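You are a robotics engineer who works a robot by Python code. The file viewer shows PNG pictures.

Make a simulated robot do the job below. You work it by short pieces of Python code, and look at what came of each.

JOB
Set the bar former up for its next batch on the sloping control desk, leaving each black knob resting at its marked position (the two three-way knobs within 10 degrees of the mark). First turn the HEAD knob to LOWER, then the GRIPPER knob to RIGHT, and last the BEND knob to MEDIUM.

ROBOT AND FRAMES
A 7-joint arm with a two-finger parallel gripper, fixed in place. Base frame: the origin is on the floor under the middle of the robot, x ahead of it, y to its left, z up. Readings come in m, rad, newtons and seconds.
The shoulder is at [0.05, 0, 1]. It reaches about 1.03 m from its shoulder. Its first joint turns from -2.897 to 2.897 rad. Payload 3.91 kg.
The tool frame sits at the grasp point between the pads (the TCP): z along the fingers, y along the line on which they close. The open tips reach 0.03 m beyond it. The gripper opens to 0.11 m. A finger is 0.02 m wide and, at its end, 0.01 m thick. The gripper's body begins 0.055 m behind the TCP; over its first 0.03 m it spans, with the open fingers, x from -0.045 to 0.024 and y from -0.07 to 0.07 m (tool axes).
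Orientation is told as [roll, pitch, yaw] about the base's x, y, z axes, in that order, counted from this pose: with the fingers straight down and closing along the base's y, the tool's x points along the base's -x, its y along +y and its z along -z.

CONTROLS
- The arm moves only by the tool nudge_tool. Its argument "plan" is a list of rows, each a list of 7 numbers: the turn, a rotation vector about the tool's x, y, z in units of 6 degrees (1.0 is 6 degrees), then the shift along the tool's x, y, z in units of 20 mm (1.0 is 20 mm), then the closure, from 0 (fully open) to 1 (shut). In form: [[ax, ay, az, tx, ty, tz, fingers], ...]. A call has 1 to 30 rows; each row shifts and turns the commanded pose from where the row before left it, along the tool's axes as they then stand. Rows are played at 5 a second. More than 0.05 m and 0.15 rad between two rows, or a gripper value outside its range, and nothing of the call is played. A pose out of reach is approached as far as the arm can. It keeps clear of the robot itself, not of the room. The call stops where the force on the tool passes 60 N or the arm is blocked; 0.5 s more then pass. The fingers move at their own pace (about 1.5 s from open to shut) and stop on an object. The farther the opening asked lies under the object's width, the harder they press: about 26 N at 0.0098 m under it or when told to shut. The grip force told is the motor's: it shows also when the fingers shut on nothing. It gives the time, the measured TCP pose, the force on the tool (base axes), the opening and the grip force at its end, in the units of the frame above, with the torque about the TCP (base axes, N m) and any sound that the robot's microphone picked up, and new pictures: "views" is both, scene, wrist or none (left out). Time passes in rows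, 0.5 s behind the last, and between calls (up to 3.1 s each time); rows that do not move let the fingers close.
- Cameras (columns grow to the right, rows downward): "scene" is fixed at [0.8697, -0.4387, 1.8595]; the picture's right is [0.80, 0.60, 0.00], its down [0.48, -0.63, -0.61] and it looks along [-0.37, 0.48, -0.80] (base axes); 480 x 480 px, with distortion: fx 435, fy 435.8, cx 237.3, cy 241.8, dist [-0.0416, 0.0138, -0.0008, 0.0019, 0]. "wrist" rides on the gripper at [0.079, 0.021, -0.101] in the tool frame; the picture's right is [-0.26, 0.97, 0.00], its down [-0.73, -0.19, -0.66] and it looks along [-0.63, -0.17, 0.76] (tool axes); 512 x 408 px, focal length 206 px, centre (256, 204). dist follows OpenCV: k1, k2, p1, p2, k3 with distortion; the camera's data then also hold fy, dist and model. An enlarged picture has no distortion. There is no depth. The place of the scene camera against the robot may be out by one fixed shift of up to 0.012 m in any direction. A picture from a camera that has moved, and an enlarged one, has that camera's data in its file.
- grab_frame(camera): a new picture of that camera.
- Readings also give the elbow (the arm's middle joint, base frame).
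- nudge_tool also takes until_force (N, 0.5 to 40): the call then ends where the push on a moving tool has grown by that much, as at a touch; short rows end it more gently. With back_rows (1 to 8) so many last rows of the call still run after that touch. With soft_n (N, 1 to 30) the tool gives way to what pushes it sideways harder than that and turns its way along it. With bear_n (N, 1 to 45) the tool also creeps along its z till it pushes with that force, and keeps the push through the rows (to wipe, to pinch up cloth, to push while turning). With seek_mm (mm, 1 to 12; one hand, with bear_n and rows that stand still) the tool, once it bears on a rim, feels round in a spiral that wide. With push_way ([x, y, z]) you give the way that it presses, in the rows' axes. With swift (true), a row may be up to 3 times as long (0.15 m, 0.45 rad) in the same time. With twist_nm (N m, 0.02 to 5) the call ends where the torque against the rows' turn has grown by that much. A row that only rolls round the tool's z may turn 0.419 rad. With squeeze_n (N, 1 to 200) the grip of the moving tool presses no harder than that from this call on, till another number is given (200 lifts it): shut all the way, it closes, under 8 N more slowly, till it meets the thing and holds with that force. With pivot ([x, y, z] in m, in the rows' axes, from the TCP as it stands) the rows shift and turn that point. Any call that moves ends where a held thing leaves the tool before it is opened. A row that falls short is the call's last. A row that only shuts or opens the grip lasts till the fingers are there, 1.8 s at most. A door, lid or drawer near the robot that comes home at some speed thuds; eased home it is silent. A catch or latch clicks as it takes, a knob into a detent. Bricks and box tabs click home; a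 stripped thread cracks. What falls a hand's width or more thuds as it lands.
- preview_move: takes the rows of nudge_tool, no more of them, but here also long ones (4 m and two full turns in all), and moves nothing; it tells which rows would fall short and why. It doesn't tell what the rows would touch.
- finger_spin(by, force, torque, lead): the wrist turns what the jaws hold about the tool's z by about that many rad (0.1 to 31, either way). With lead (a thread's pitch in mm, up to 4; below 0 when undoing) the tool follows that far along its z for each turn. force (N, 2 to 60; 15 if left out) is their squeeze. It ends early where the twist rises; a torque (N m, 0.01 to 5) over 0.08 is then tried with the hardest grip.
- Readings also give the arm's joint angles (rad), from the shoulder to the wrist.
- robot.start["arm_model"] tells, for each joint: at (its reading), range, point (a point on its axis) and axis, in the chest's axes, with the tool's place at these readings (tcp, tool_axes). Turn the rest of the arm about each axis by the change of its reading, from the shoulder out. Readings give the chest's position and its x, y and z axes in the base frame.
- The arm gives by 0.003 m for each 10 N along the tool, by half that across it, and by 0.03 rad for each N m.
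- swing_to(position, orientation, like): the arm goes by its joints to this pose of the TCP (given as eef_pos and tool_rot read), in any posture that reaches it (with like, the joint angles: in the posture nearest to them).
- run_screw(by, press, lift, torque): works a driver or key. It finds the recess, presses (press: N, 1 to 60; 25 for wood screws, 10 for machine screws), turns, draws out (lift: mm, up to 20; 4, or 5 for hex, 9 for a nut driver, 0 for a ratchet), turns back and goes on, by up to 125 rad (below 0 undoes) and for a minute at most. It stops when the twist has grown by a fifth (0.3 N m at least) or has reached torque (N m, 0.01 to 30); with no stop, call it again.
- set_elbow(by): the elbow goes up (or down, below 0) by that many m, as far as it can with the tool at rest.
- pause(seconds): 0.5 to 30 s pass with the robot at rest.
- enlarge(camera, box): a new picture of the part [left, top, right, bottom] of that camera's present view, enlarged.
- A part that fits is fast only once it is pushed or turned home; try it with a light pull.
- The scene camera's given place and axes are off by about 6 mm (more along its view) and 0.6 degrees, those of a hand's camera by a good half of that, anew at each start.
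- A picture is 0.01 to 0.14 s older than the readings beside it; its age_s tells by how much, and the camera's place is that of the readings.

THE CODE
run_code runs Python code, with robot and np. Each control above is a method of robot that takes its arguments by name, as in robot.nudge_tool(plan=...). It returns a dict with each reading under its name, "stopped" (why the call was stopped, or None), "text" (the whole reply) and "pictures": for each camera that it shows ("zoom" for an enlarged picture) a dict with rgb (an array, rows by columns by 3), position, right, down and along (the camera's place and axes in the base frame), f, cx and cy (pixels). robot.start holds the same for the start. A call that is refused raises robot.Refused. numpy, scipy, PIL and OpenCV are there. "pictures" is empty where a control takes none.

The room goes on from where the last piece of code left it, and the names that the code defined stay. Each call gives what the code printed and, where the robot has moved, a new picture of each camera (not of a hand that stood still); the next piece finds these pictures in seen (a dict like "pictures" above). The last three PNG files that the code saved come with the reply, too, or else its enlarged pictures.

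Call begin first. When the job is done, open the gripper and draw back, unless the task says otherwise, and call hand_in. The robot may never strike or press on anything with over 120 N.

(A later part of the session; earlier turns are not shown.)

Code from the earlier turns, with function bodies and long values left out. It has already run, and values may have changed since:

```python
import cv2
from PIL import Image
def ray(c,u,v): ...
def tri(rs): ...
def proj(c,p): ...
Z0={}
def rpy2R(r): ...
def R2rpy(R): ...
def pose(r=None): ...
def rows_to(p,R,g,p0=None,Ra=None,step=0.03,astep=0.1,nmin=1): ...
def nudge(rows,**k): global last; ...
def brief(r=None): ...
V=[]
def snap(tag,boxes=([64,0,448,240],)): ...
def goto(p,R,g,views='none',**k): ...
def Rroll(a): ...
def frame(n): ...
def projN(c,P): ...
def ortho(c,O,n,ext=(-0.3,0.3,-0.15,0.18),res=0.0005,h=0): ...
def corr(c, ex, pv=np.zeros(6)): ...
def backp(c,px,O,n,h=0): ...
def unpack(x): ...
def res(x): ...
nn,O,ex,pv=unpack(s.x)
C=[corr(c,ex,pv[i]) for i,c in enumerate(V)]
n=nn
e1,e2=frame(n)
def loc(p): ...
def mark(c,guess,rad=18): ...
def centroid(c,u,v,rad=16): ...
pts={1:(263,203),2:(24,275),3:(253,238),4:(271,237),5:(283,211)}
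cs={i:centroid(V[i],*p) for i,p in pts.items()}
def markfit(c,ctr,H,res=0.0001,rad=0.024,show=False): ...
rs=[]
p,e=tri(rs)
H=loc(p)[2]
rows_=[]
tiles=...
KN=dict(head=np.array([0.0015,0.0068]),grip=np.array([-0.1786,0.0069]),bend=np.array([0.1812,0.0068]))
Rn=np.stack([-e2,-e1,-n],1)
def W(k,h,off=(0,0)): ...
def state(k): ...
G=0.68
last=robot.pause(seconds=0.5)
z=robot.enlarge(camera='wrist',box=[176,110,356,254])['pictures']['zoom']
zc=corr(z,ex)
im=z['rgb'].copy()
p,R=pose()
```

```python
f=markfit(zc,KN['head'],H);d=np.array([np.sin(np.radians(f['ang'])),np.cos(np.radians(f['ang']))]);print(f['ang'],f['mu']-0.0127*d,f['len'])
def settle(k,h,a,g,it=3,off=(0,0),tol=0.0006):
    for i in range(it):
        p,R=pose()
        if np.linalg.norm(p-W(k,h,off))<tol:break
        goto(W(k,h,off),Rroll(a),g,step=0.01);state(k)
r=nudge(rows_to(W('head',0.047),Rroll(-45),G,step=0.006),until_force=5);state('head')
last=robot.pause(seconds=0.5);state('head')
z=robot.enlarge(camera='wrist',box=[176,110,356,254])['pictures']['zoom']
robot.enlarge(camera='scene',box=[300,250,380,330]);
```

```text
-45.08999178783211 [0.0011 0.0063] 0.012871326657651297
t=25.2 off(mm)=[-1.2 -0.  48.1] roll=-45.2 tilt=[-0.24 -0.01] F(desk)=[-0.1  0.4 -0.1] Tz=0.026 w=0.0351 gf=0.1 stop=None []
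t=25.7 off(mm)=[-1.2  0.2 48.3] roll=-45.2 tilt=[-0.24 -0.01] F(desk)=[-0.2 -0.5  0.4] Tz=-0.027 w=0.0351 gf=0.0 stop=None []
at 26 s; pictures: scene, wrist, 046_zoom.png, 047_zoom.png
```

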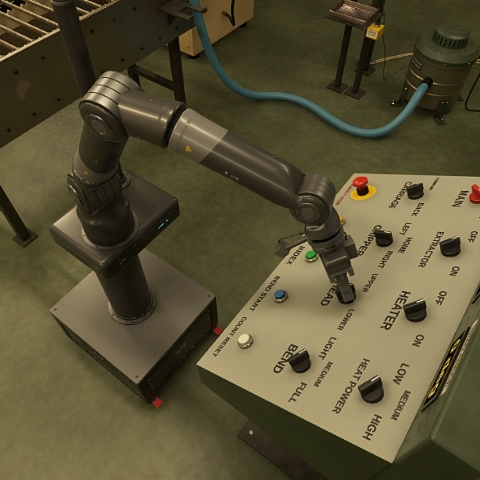

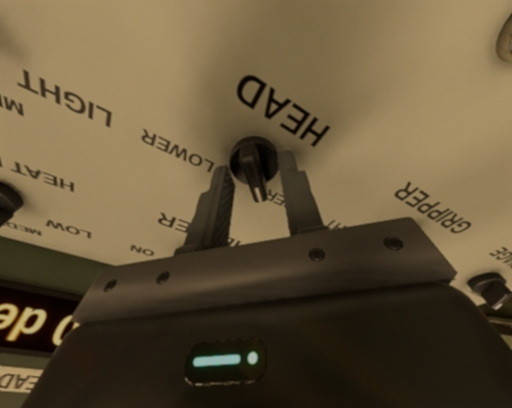

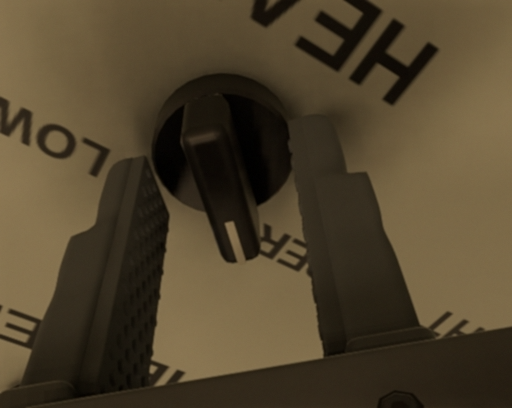

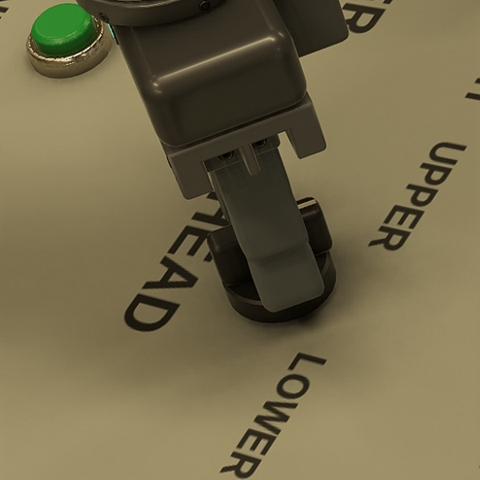

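```python
def rel(x=0,y=0,z=0,roll=0,g=G,n=1):
    return [[0,0,roll/6/n,x/20/n,y/20/n,z/20/n,g]]*n
r=nudge(rel(1.0,-1.3,1.5)+rel(n=2));state('head')
r=nudge(rel(g=1.0)+rel(g=1.0,n=3),squeeze_n=20);state('head')
last=robot.pause(seconds=1);state('head');print(last['text'])
z=robot.enlarge(camera='wrist',box=[176,110,356,254])['pictures']['zoom']
```

```text
t=26.4 off(mm)=[ 1.3  1.4 45.3] roll=-45.2 tilt=[-0.24 -0.01] F(desk)=[ 1.  -0.1  0.2] Tz=-0.009 w=0.0351 gf=0.2 stop=None []
t=28.4 off(mm)=[ 1.1 -0.4 45.2] roll=-45.0 tilt=[-0.24 -0.09] F(desk)=[-1.3 -2.9  0.5] Tz=0.176 w=0.011 gf=18.1 stop=None []
t=29.4 off(mm)=[ 1.1 -0.4 45.2] roll=-45.0 tilt=[-0.24 -0.09] F(desk)=[-1.8 -2.8  1.6] Tz=0.139 w=0.011 gf=18.8 stop=None []
time_s: 29.4
eef_pos: [0.7538, 0.0595, 1.0921]
tool_rot: [-0.357, -0.339, 0.849]
contact_force: [-3.2, 1.8, 0.1]
mean force: [-2.93, 1.58, -0.01]
ft_torque: [-0.1, -0.04, -0.21]
grip_width: 0.011
grip_force: 18.8
joint angles: [0.194, 0.478, 0.419, 1.44, -0.354, 0.796, -0.459]
elbow: [0.2742, -0.0276, 1.3555]
chest position: [-0.0005, 0.0007, 1.0006]
chest axes: [[1.0, 0.0, 0.0], [0.0, 1.0, -0.0001], [0.0, 0.0001, 1.0]]
at 29 s; pictures: scene, wrist, 052_zoom.png
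```

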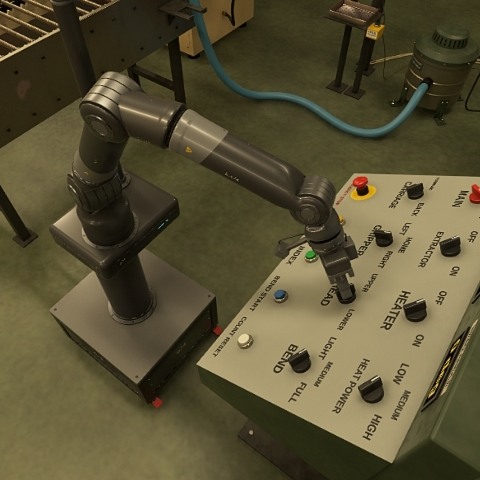

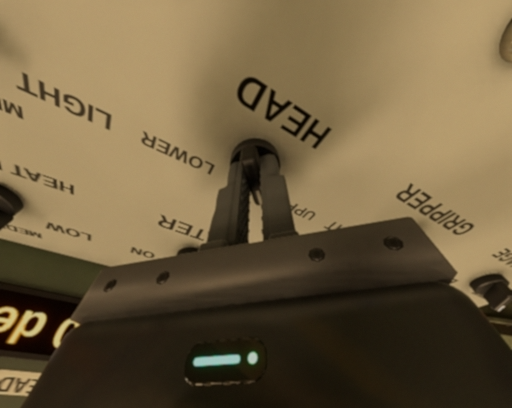

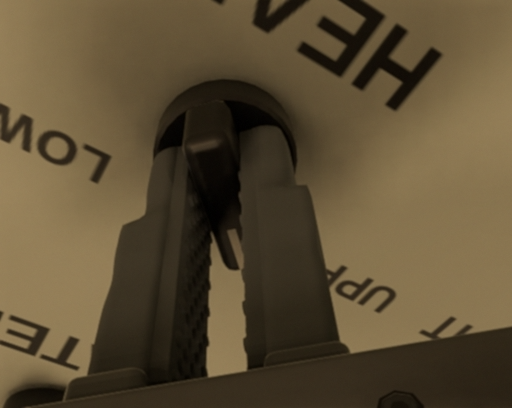

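```python
def snd(r):
    known=('time_s','eef_pos','tool_rot','contact_force','mean force','ft_torque','grip_','joint','elbow','chest')
    return [l for l in r['text'].split('\n') if not l.startswith(known)]
r=nudge(rel(y=0.5,g=1.0),squeeze_n=25);state('head')
for i in range(5):
    r=nudge(rel(roll=15,g=1.0,n=4),twist_nm=1.0);l,a=state('head');print(snd(r))
    if r['stopped'] or np.linalg.norm(r['contact_force'])>15:break
z=robot.enlarge(camera='wrist',box=[176,110,356,254])['pictures']['zoom']
```

```text
t=29.8 off(mm)=[ 1.1 -0.4 45.2] roll=-45.0 tilt=[-0.09  0.03] F(desk)=[-0.8  2.9 -1.5] Tz=0.164 w=0.011 gf=18.4 stop=None []
t=31.0 off(mm)=[ 1.1 -0.3 45.3] roll=-30.5 tilt=[-0.1  -0.12] F(desk)=[-0.8 -3.3  1.1] Tz=-0.030 w=0.011 gf=18.2 stop=None []
[]
t=32.1 off(mm)=[ 1.2 -0.3 45.3] roll=-15.5 tilt=[-0.07 -0.21] F(desk)=[-1.5 -2.3  1.4] Tz=-0.025 w=0.011 gf=18.3 stop=None []
[]
t=33.2 off(mm)=[ 1.3 -0.1 45.3] roll=-0.5 tilt=[-0.22 -0.22] F(desk)=[-2. -4.  2.] Tz=-0.071 w=0.011 gf=18.5 stop=None []
[]
t=34.3 off(mm)=[ 1.4 -0.1 45.3] roll=14.6 tilt=[-0.14 -0.26] F(desk)=[-1.7 -2.4  1.6] Tz=0.026 w=0.011 gf=18.2 stop=None []
[]
t=35.5 off(mm)=[ 1.6 -0.1 45.3] roll=29.6 tilt=[-0.32 -0.31] F(desk)=[-3.1 -3.7  1.1] Tz=-0.059 w=0.011 gf=18.6 stop=None []
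[]
at 35 s; pictures: scene, wrist, 060_zoom.png
```

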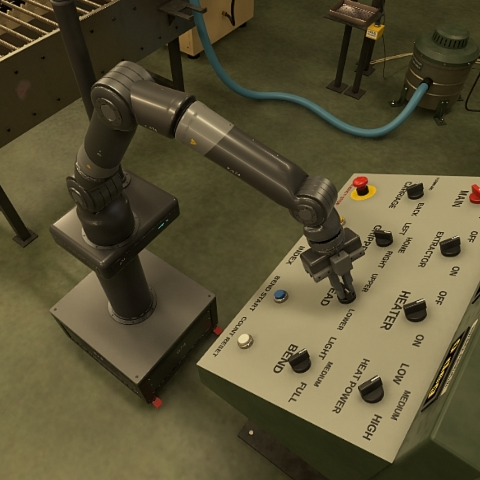

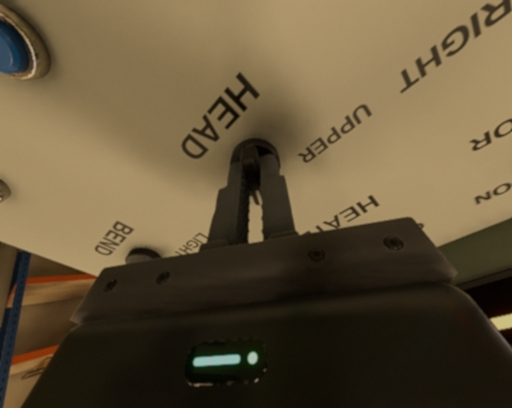

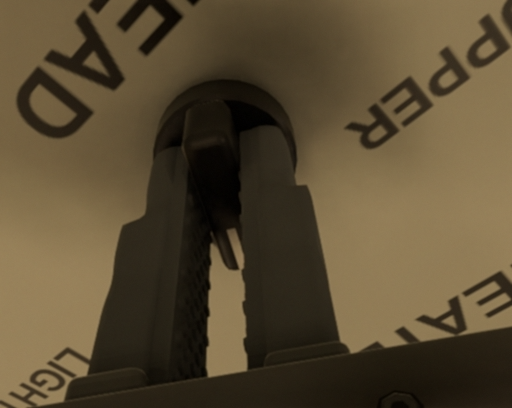

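```python
for d in [8,4,3.2]:
    r=nudge(rel(roll=d,g=1.0,n=3),twist_nm=0.5);l,a=state('head');print(snd(r))
    if r['stopped'] or np.linalg.norm(r['contact_force'])>15:break
last=robot.pause(seconds=0.5);state('head');print(snd(last))
```

```text
t=36.4 off(mm)=[ 1.2 -0.4 45.6] roll=37.7 tilt=[-0.24 -0.29] F(desk)=[-0.9 -2.6  1.4] Tz=0.012 w=0.011 gf=18.9 stop=None []
[]
t=37.6 off(mm)=[ 1.2 -0.5 45.6] roll=42.0 tilt=[-0.23 -0.25] F(desk)=[ 0.5 -2.3 -1.3] Tz=0.004 w=0.011 gf=18.7 stop=None []
[]
t=38.7 off(mm)=[ 1.2 -0.5 45.7] roll=45.1 tilt=[-0.2  -0.39] F(desk)=[-1.3 -3.7  1.2] Tz=-0.026 w=0.011 gf=19.1 stop=None ['heard: click']
['heard: click']
t=39.2 off(mm)=[ 1.2 -0.5 45.7] roll=45.1 tilt=[-0.2  -0.39] F(desk)=[ 0.6 -3.9  1.5] Tz=-0.144 w=0.011 gf=18.5 stop=None []
[]
at 39 s; pictures: scene, wrist
```

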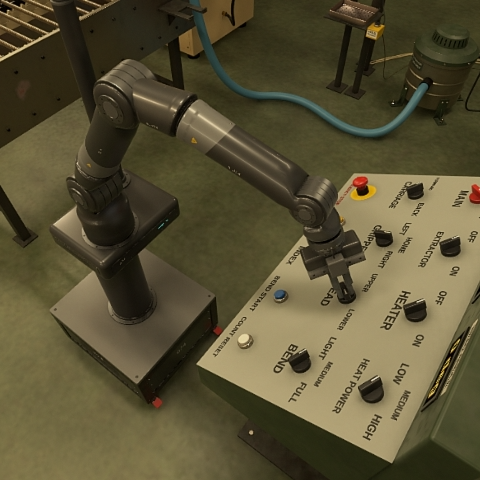

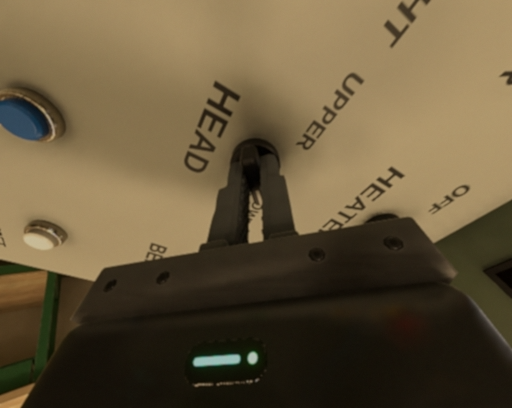

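```python
r=nudge(rel(g=G)+rel(g=G,n=2));state('head');print(snd(r))
r=nudge(rel(z=-65,g=G,n=6)+rel(g=G));state('head');print(snd(r))
def check(k,box=[196,90,326,194]):
    z=robot.enlarge(camera='wrist',box=box)['pictures']['zoom']
    f=markfit(corr(z,ex),KN[k],H);d=np.array([np.sin(np.radians(f['ang'])),np.cos(np.radians(f['ang']))])
    print(k,'angle',round(f['ang'],1),'centre err mm',(f['mu']-0.0127*d-KN[k])*1000,'len',f['len']);return f
f=check('head')
```

```text
t=40.9 off(mm)=[ 1.2 -0.5 45.4] roll=45.1 tilt=[-0.2  -0.39] F(desk)=[-0.3 -0.4  0.2] Tz=0.032 w=0.0347 gf=0.0 stop=None []
[]
t=43.1 off(mm)=[  0.8   1.4 109.7] roll=45.1 tilt=[-0.2  -0.39] F(desk)=[-0.2 -0.3 -0.3] Tz=0.045 w=0.0347 gf=0.0 stop=None []
[]
head angle 45.0 centre err mm [ 2.03   -0.6211] len 0.013506516841631781
at 43 s; pictures: scene, wrist, 069_zoom.png
```

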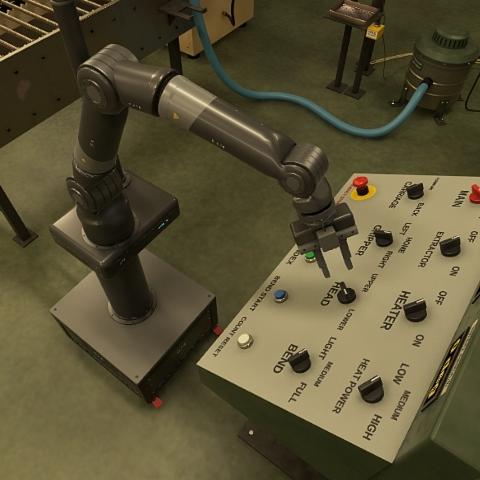

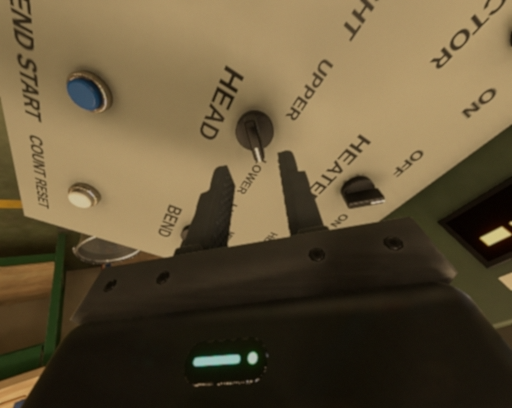

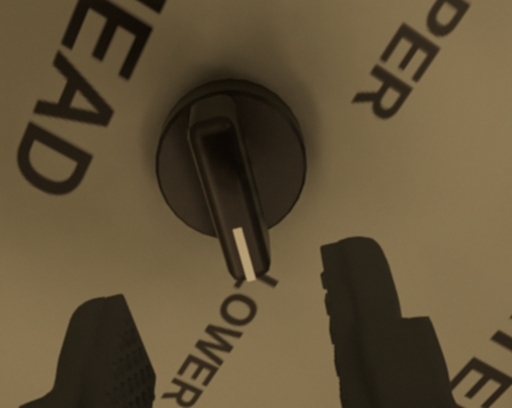

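```python
p0=W('head',0.110,(0.001,0.0005));Ra=Rroll(45)
rows=rows_to(W('grip',0.11,(0.001,0)),Rroll(0),G,p0=p0,Ra=Ra,step=0.02)+rel(z=30,n=4)+rel(n=2)
print(robot.preview_move(plan=rows)['text'])
r=nudge(rows);state('grip')
f=check('grip',[176,110,356,254])
```

```text
every row is in reach
t=46.4 off(mm)=[ 1.5 -0.7 81.3] roll=-0.1 tilt=[ 0.11 -0.21] F(desk)=[-0.3  0.4 -0.5] Tz=-0.004 w=0.0347 gf=0.2 stop=None []
grip angle 1.5 centre err mm [-0.4699  1.3896] len 0.01357609751685358
at 46 s; pictures: scene, wrist, 073_zoom.png
```

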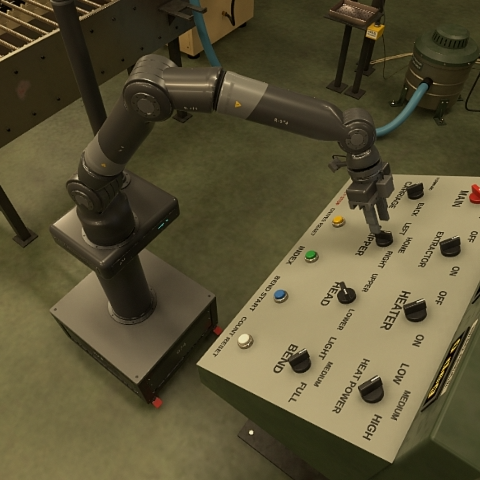

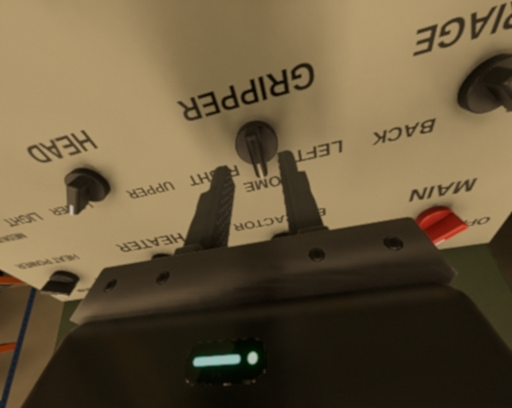

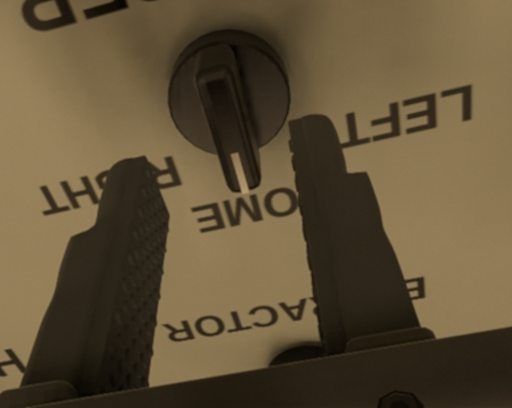

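```python
r=nudge(rel(z=34,n=6),until_force=5);l,a=state('grip')
if not r['stopped'] and np.linalg.norm(r['contact_force'])<3:
    f=check('grip',[176,110,356,254])
    r=nudge(rel(g=1.0)+rel(g=1.0,n=3),squeeze_n=20);state('grip');print(snd(r))
    last=robot.pause(seconds=0.5);state('grip')
    z=robot.enlarge(camera='wrist',box=[176,110,356,254])
```

```text
t=48.2 off(mm)=[ 1.6  0.6 46.4] roll=-0.1 tilt=[ 0.11 -0.21] F(desk)=[0.3 0.  0.1] Tz=-0.022 w=0.0347 gf=0.1 stop=None []
grip angle -0.5 centre err mm [0.8113 1.2797] len 0.013420915946559519
t=50.1 off(mm)=[ 1.4  0.2 46.6] roll=-0.1 tilt=[-0.01 -0.21] F(desk)=[0.7 0.2 0.8] Tz=-0.053 w=0.0109 gf=18.2 stop=None []
[]
t=50.6 off(mm)=[ 1.4  0.2 46.6] roll=-0.1 tilt=[-0.01 -0.21] F(desk)=[-0.5  1.  -0.3] Tz=-0.034 w=0.011 gf=19.0 stop=None []
at 51 s; pictures: scene, wrist, 076_zoom.png, 079_zoom.png
```

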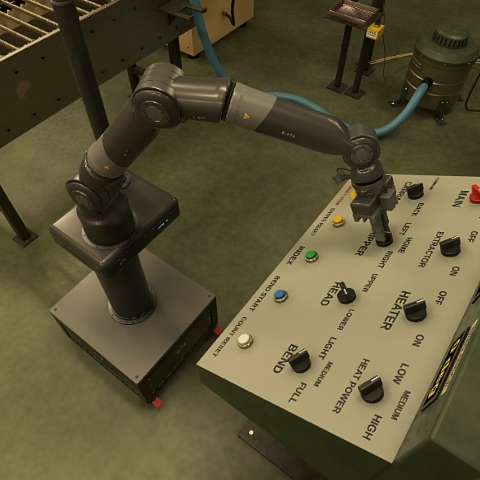

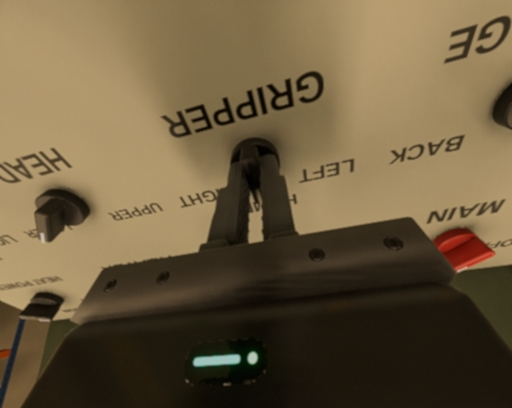

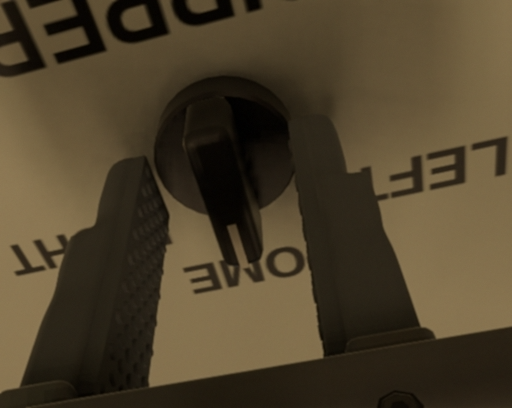

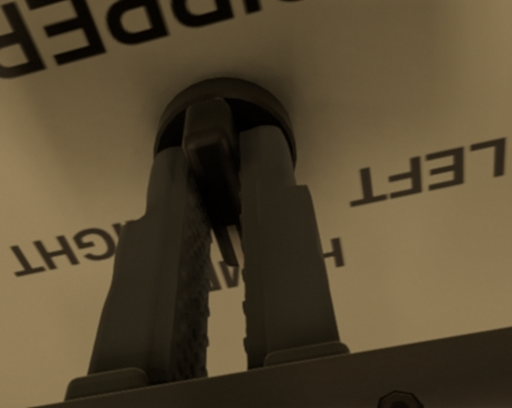

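```python
for d in [15,15,10,5,3,4,4,4]:
    r=nudge(rel(roll=d,g=1.0,n=4),twist_nm=0.5);l,a=state('grip')
    tz=np.array(r['ft_torque'])@pose()[1][:,2]
    if r['stopped'] or np.linalg.norm(r['contact_force'])>15 or tz<-0.3 or (snd(r) and a>25):print(snd(r));break
last=robot.pause(seconds=0.5);state('grip')
```

```text
t=51.8 off(mm)=[ 1.6  0.2 46.6] roll=15.0 tilt=[-0.26 -0.3 ] F(desk)=[-2.1 -0.8  1.5] Tz=0.021 w=0.0109 gf=18.5 stop=None []
t=53.0 off(mm)=[ 1.7  0.1 46.5] roll=30.1 tilt=[-0.21 -0.22] F(desk)=[-2.5  2.6 -1.6] Tz=-0.013 w=0.0109 gf=18.5 stop=None []
t=54.4 off(mm)=[ 1.8  0.1 46.6] roll=39.9 tilt=[-0.36 -0.38] F(desk)=[ 0.9 -2.3  1.4] Tz=0.028 w=0.0109 gf=18.6 stop=None []
t=55.7 off(mm)=[ 1.8  0.1 46.5] roll=45.0 tilt=[-0.23 -0.24] F(desk)=[-1.9 -3.6  0.9] Tz=-0.000 w=0.0109 gf=18.2 stop=None []
t=56.8 off(mm)=[-0.   0.5 47. ] roll=47.9 tilt=[-0.09 -0.28] F(desk)=[-1.8 -3.6  2.7] Tz=-0.046 w=0.0109 gf=17.9 stop=None []
t=58.0 off(mm)=[ 0.1  0.5 47. ] roll=52.1 tilt=[-0.17 -0.27] F(desk)=[ 1.7 -2.2  0.9] Tz=-0.002 w=0.0109 gf=18.4 stop=None []
t=59.2 off(mm)=[ 0.1  0.5 47. ] roll=56.2 tilt=[-0.2  -0.32] F(desk)=[-0.4 -3.2  1.7] Tz=0.027 w=0.0109 gf=18.2 stop=None []
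t=60.4 off(mm)=[ 0.1  0.4 47.1] roll=60.0 tilt=[-0.26 -0.23] F(desk)=[ 0.6 -1.4  0.3] Tz=-0.052 w=0.0109 gf=18.2 stop=None ['heard: click']
['heard: click']
t=60.9 off(mm)=[ 0.1  0.4 47.1] roll=60.0 tilt=[-0.31 -0.21] F(desk)=[ 0.4 -1.1  0. ] Tz=-0.006 w=0.0109 gf=18.4 stop=None []
at 61 s; pictures: scene, wrist
```

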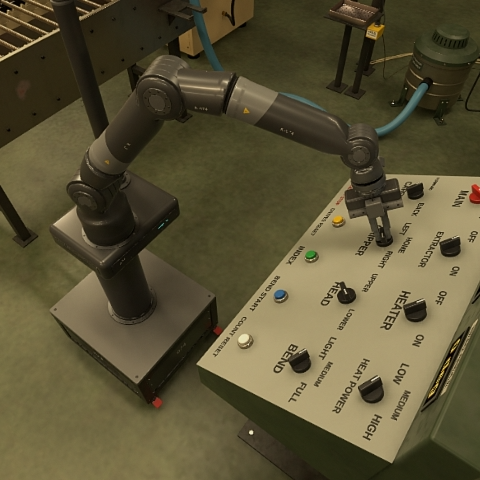

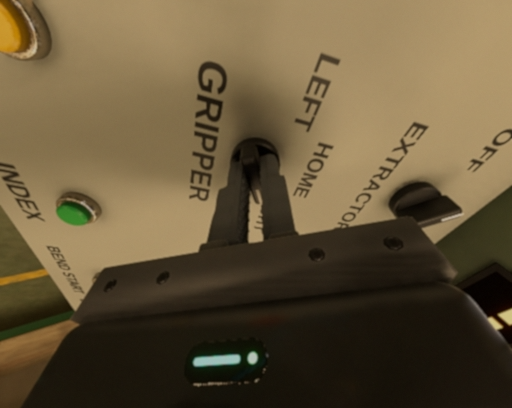

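```python
r=nudge(rel(g=G)+rel(g=G,n=2));state('grip');print(snd(r))
r=nudge(rel(z=-65,g=G,n=6)+rel(g=G));state('grip');print(snd(r))
f=check('grip')
```

```text
t=62.2 off(mm)=[-0.5 -0.4 48. ] roll=60.0 tilt=[-0.31 -0.21] F(desk)=[-0.4  0.3 -0.6] Tz=0.018 w=0.0351 gf=0.1 stop=None []
[]
t=63.9 off(mm)=[  2.   -0.4 112.7] roll=60.0 tilt=[-0.31 -0.21] F(desk)=[ 0.1 -0.3 -0.4] Tz=0.026 w=0.0351 gf=0.1 stop=None []
[]
grip angle 59.9 centre err mm [ 1.5162 -0.2398] len 0.013227130430254024
at 64 s; pictures: scene, wrist, 093_zoom.png
```

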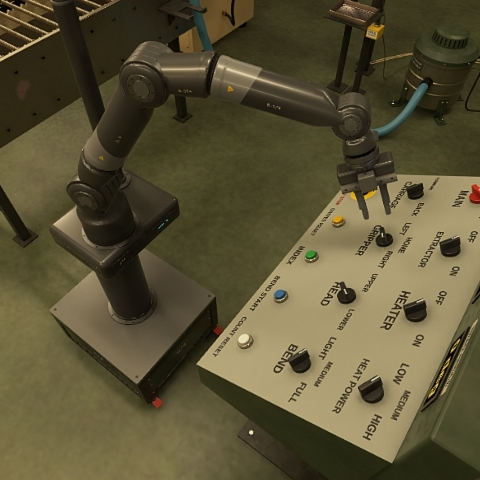

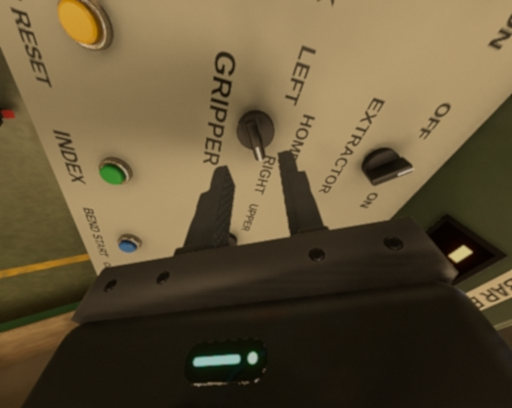

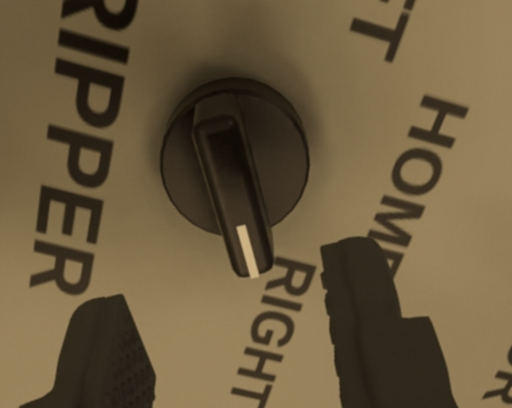

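```python
p0=W('grip',0.112,(0.001,0.000));Ra=Rroll(60)
rows=rows_to(W('bend',0.112,(0.001,0)),Rroll(-60),G,p0=p0,Ra=Ra,step=0.02)
print(len(rows),robot.preview_move(plan=rows)['text'])
r=nudge(rows+rel());state('bend');print(snd(r))
r=nudge(rel(z=31,n=4)+rel(n=2));state('bend')
f=check('bend',[176,110,356,254])
```

```text
21 every row is in reach
t=68.5 off(mm)=[  1.1  -1.3 111.2] roll=-59.8 tilt=[-0.11 -0.48] F(desk)=[ 0.2 -0.   0.8] Tz=-0.027 w=0.0351 gf=0.1 stop=None []
[]
t=69.8 off(mm)=[ 2.8  0.4 79.8] roll=-59.6 tilt=[-0.12 -0.42] F(desk)=[-0.1  0.2  1.2] Tz=0.009 w=0.0351 gf=0.0 stop=None []
bend angle -60.0 centre err mm [-0.3     1.2698] len 0.01383867654180864
at 70 s; pictures: scene, wrist, 098_zoom.png
```

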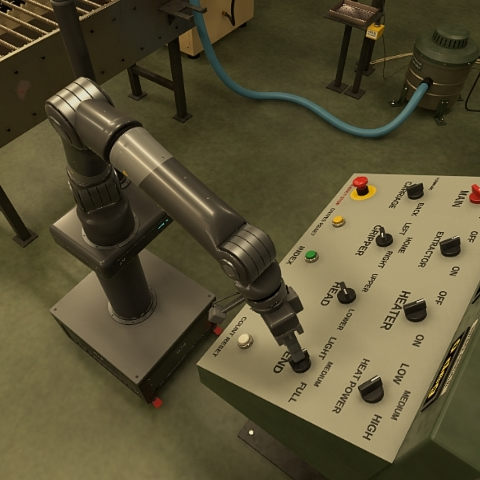

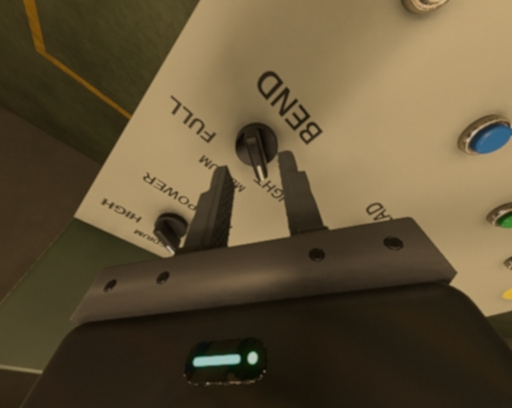

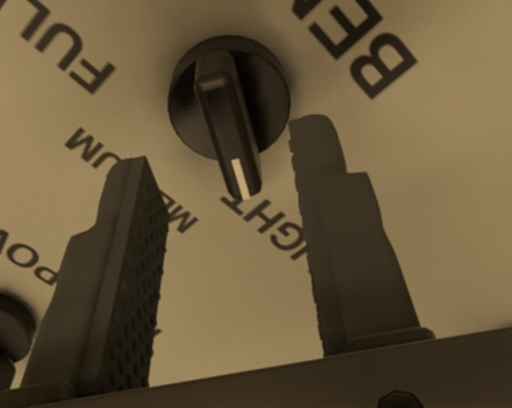

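```python
r=nudge(rel(x=-0.7,z=34,n=6),until_force=5);l,a=state('bend')
if not r['stopped'] and np.linalg.norm(r['contact_force'])<3:
    f=check('bend',[176,110,356,254])
    r=nudge(rel(g=1.0)+rel(g=1.0,n=3),squeeze_n=20);state('bend');print(snd(r))
    last=robot.pause(seconds=0.5);state('bend')
    z=robot.enlarge(camera='wrist',box=[176,110,356,254])
```

```text
t=71.6 off(mm)=[ 0.3 -0.7 45.5] roll=-59.6 tilt=[-0.07 -0.45] F(desk)=[ 0.  -0.1  0.9] Tz=0.026 w=0.0351 gf=0.1 stop=None []
bend angle -60.0 centre err mm [-0.1975 -1.1819] len 0.014465578400895589
t=73.5 off(mm)=[-0.  -0.6 45.7] roll=-59.7 tilt=[ 0.02 -0.2 ] F(desk)=[ 0.1 -2.1  1.2] Tz=0.001 w=0.0107 gf=17.9 stop=None []
[]
t=74.0 off(mm)=[-0.  -0.6 45.7] roll=-59.7 tilt=[ 0.02 -0.2 ] F(desk)=[-0.1 -1.6  1.4] Tz=-0.011 w=0.0107 gf=18.3 stop=None []
at 74 s; pictures: scene, wrist, 101_zoom.png, 104_zoom.png
```

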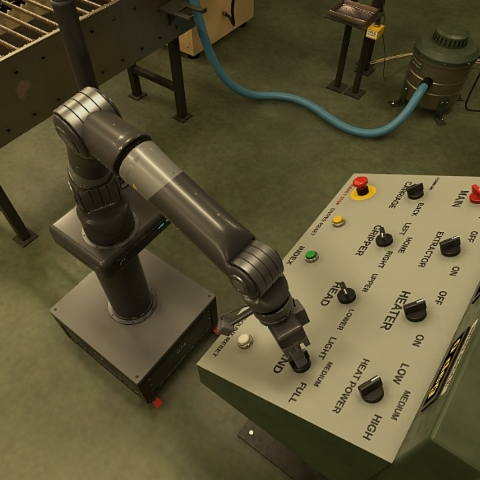

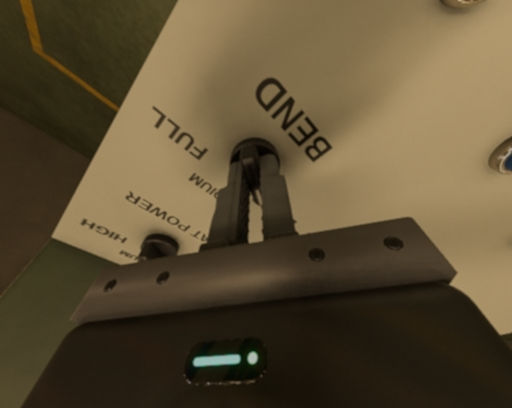

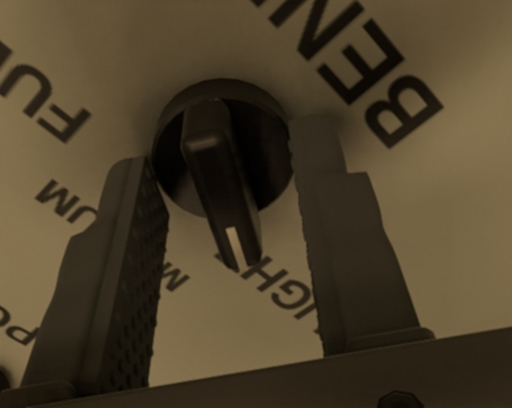

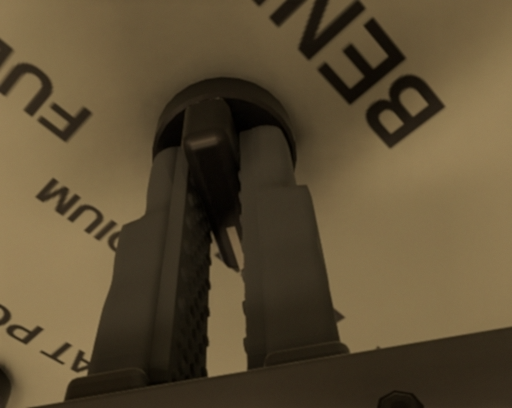

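```python
for d in [15,15,15,10,5]:
    r=nudge(rel(roll=d,g=1.0,n=4),twist_nm=0.5);l,a=state('bend')
    tz=np.array(r['ft_torque'])@pose()[1][:,2]
    if r['stopped'] or np.linalg.norm(r['contact_force'])>15 or tz<-0.3:print(snd(r));break
last=robot.pause(seconds=0.5);state('bend')
```

```text
t=75.3 off(mm)=[ 0.2 -0.4 45.7] roll=-44.7 tilt=[-0.15 -0.01] F(desk)=[-0.7 -1.3  0.3] Tz=0.030 w=0.0107 gf=18.2 stop=None []
t=76.3 off(mm)=[ 0.4 -0.3 45.7] roll=-30.2 tilt=[-0.01 -0.1 ] F(desk)=[-3.9 -1.1  1.8] Tz=-0.044 w=0.0107 gf=17.7 stop=None []
t=77.6 off(mm)=[ 0.6 -0.1 45.7] roll=-15.1 tilt=[-0.08 -0.15] F(desk)=[-1.5 -1.3 -0.1] Tz=-0.056 w=0.0107 gf=18.3 stop=None []
t=78.7 off(mm)=[ 0.8 -0.1 45.7] roll=-5.1 tilt=[-0.13 -0.16] F(desk)=[ 0.4  0.3 -0.1] Tz=0.058 w=0.0107 gf=18.1 stop=None []
t=80.0 off(mm)=[ 1.6 -0.5 44.9] roll=0.0 tilt=[-0.07 -0.1 ] F(desk)=[ 1.1 -1.   1. ] Tz=-0.019 w=0.0108 gf=18.1 stop=None ['heard: click']
t=80.5 off(mm)=[ 1.6 -0.5 44.9] roll=0.0 tilt=[-0.18 -0.1 ] F(desk)=[-0.7 -1.1  0.1] Tz=-0.003 w=0.0108 gf=18.0 stop=None []
at 81 s; pictures: scene, wrist
```

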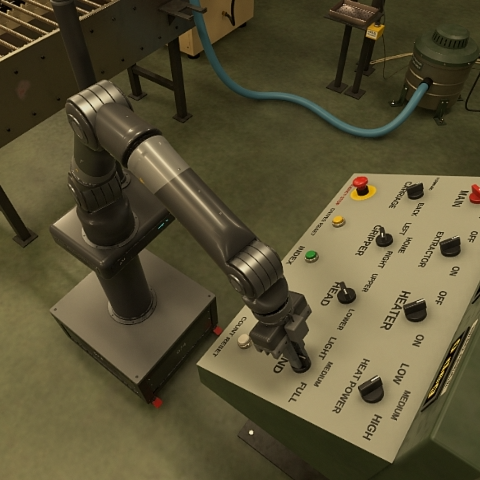

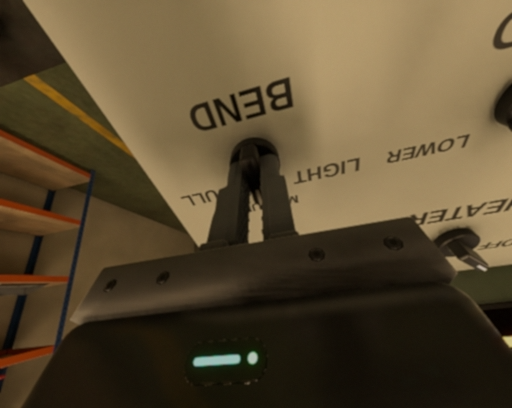

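```python
r=nudge(rel(g=G)+rel(g=G,n=2));state('bend');print(snd(r))
r=nudge(rel(z=-65,g=G,n=6)+rel(g=G));state('bend');print(snd(r))
f=check('bend')
r=nudge(rel(z=-60,g=0,n=4)+rel(g=0));print(snd(r))
goto((0.55,0.0,1.27),rpy2R([0,np.radians(-20),0]),0);print(snd(last))
last=robot.pause(seconds=5);brief();print(snd(last))
Z1={}
for nme,(u,v) in dict(bend=(305,365),head=(345,297),grip=(385,242)).items():
    Z1[nme]=robot.enlarge(camera='scene',box=[u-40,v-40,u+40,v+40])['pictures']['zoom']
Z1['all']=robot.enlarge(camera='scene',box=[190,160,480,480])['pictures']['zoom']
Image.fromarray(np.hstack([Z1[k]['rgb'] for k in ['grip','head','bend']])).save('z.png')
Image.fromarray(np.hstack([Z0['all']['rgb'],Z1['all']['rgb'],(cv2.absdiff(Z0['all']['rgb'],Z1['all']['rgb']).astype(int)*3).clip(0,255).astype(np.uint8)])).save('cmp.png')
zw=robot.enlarge(camera='wrist',box=[160,50,460,220])['pictures']['zoom']
Image.fromarray(zw['rgb'][::-1,::-1]).save('w.png')
```

```text
t=81.9 off(mm)=[ 1.   0.8 46.7] roll=0.0 tilt=[-0.18 -0.1 ] F(desk)=[ 0.1 -0.8  0.6] Tz=-0.013 w=0.0351 gf=0.2 stop=None []
[]
t=83.5 off(mm)=[  1.8   0.7 110.4] roll=0.0 tilt=[-0.18 -0.1 ] F(desk)=[-0.3 -0.6 -0. ] Tz=0.018 w=0.0351 gf=0.1 stop=None []
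[]
bend angle -0.0 centre err mm [0.255  0.1483] len 0.013300307142435155
[]
[]
{'stopped': None, 'time_s': 91.8, 'eef_pos': [0.5484, -0.0002, 1.2702], 'tool_rot': [0.001, -0.344, -0.004], 'contact_force': [-0.2, 1.4, 0.9], 'ft_torque': [0.02, -0.03, 0.0], 'grip_width': 0.1099, 'grip_force': 0.1, 'joint angles': [0.187, -0.026, 0.182, 1.588, 0.007, 1.236, -0.003]}
[]
at 92 s; pictures: scene, wrist, z.png, cmp.png, w.png
```

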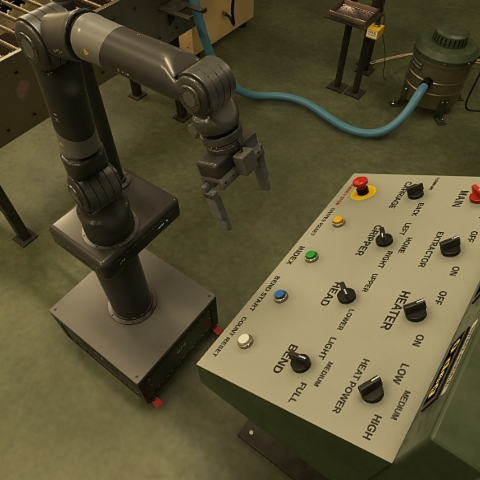

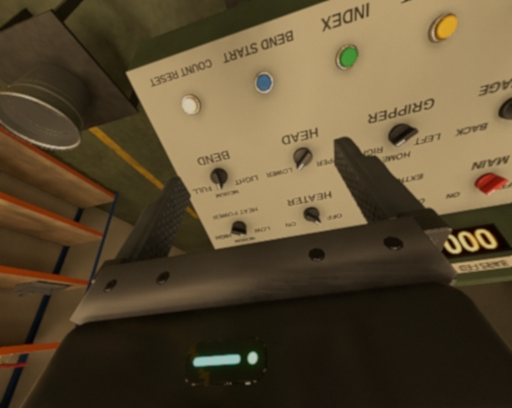

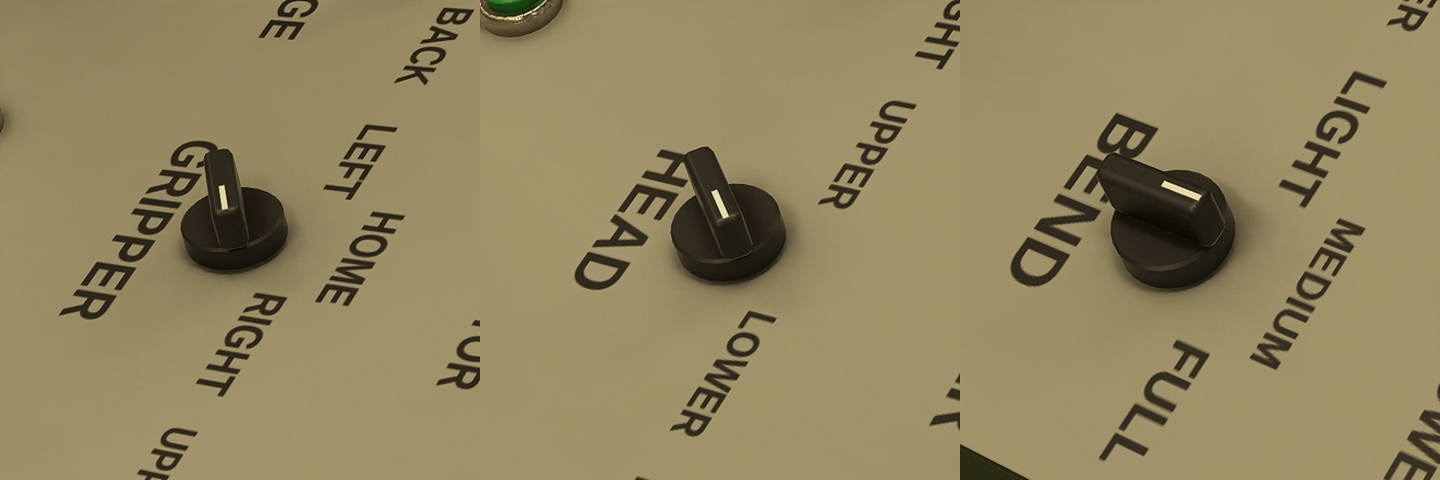

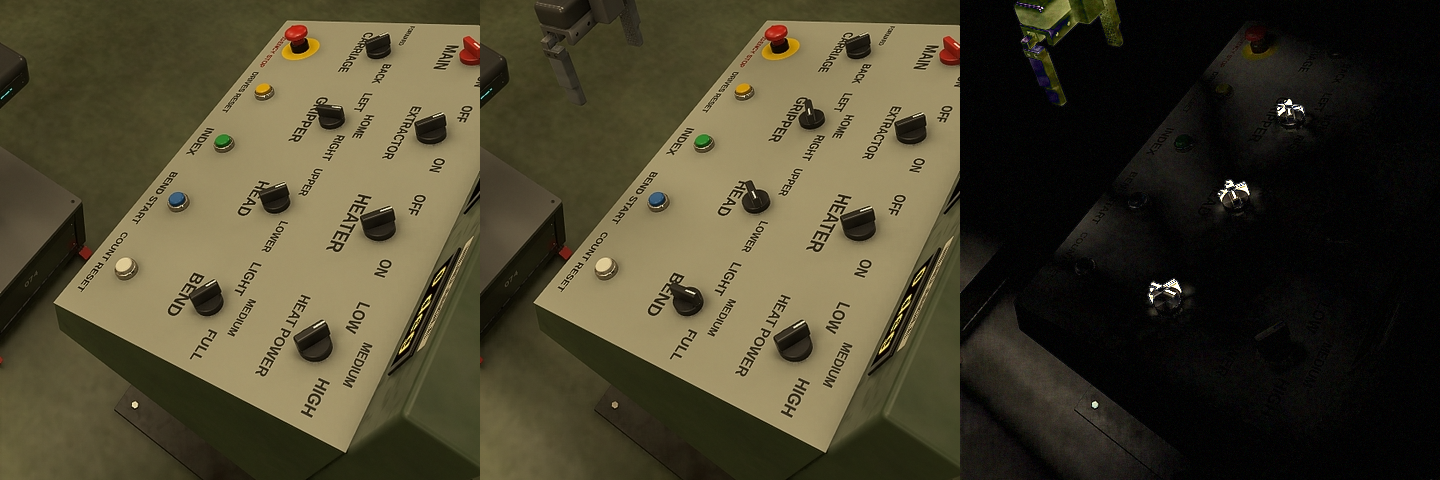

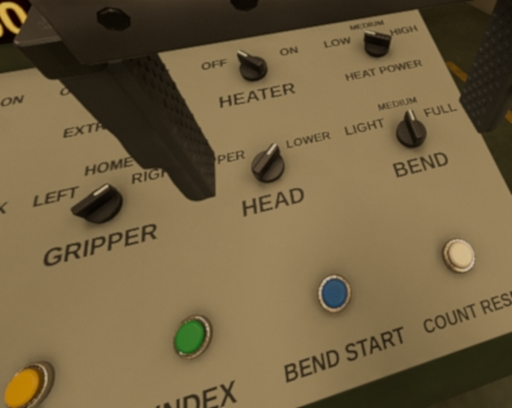

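Request:
hand_in()

```text
Handed in.
```

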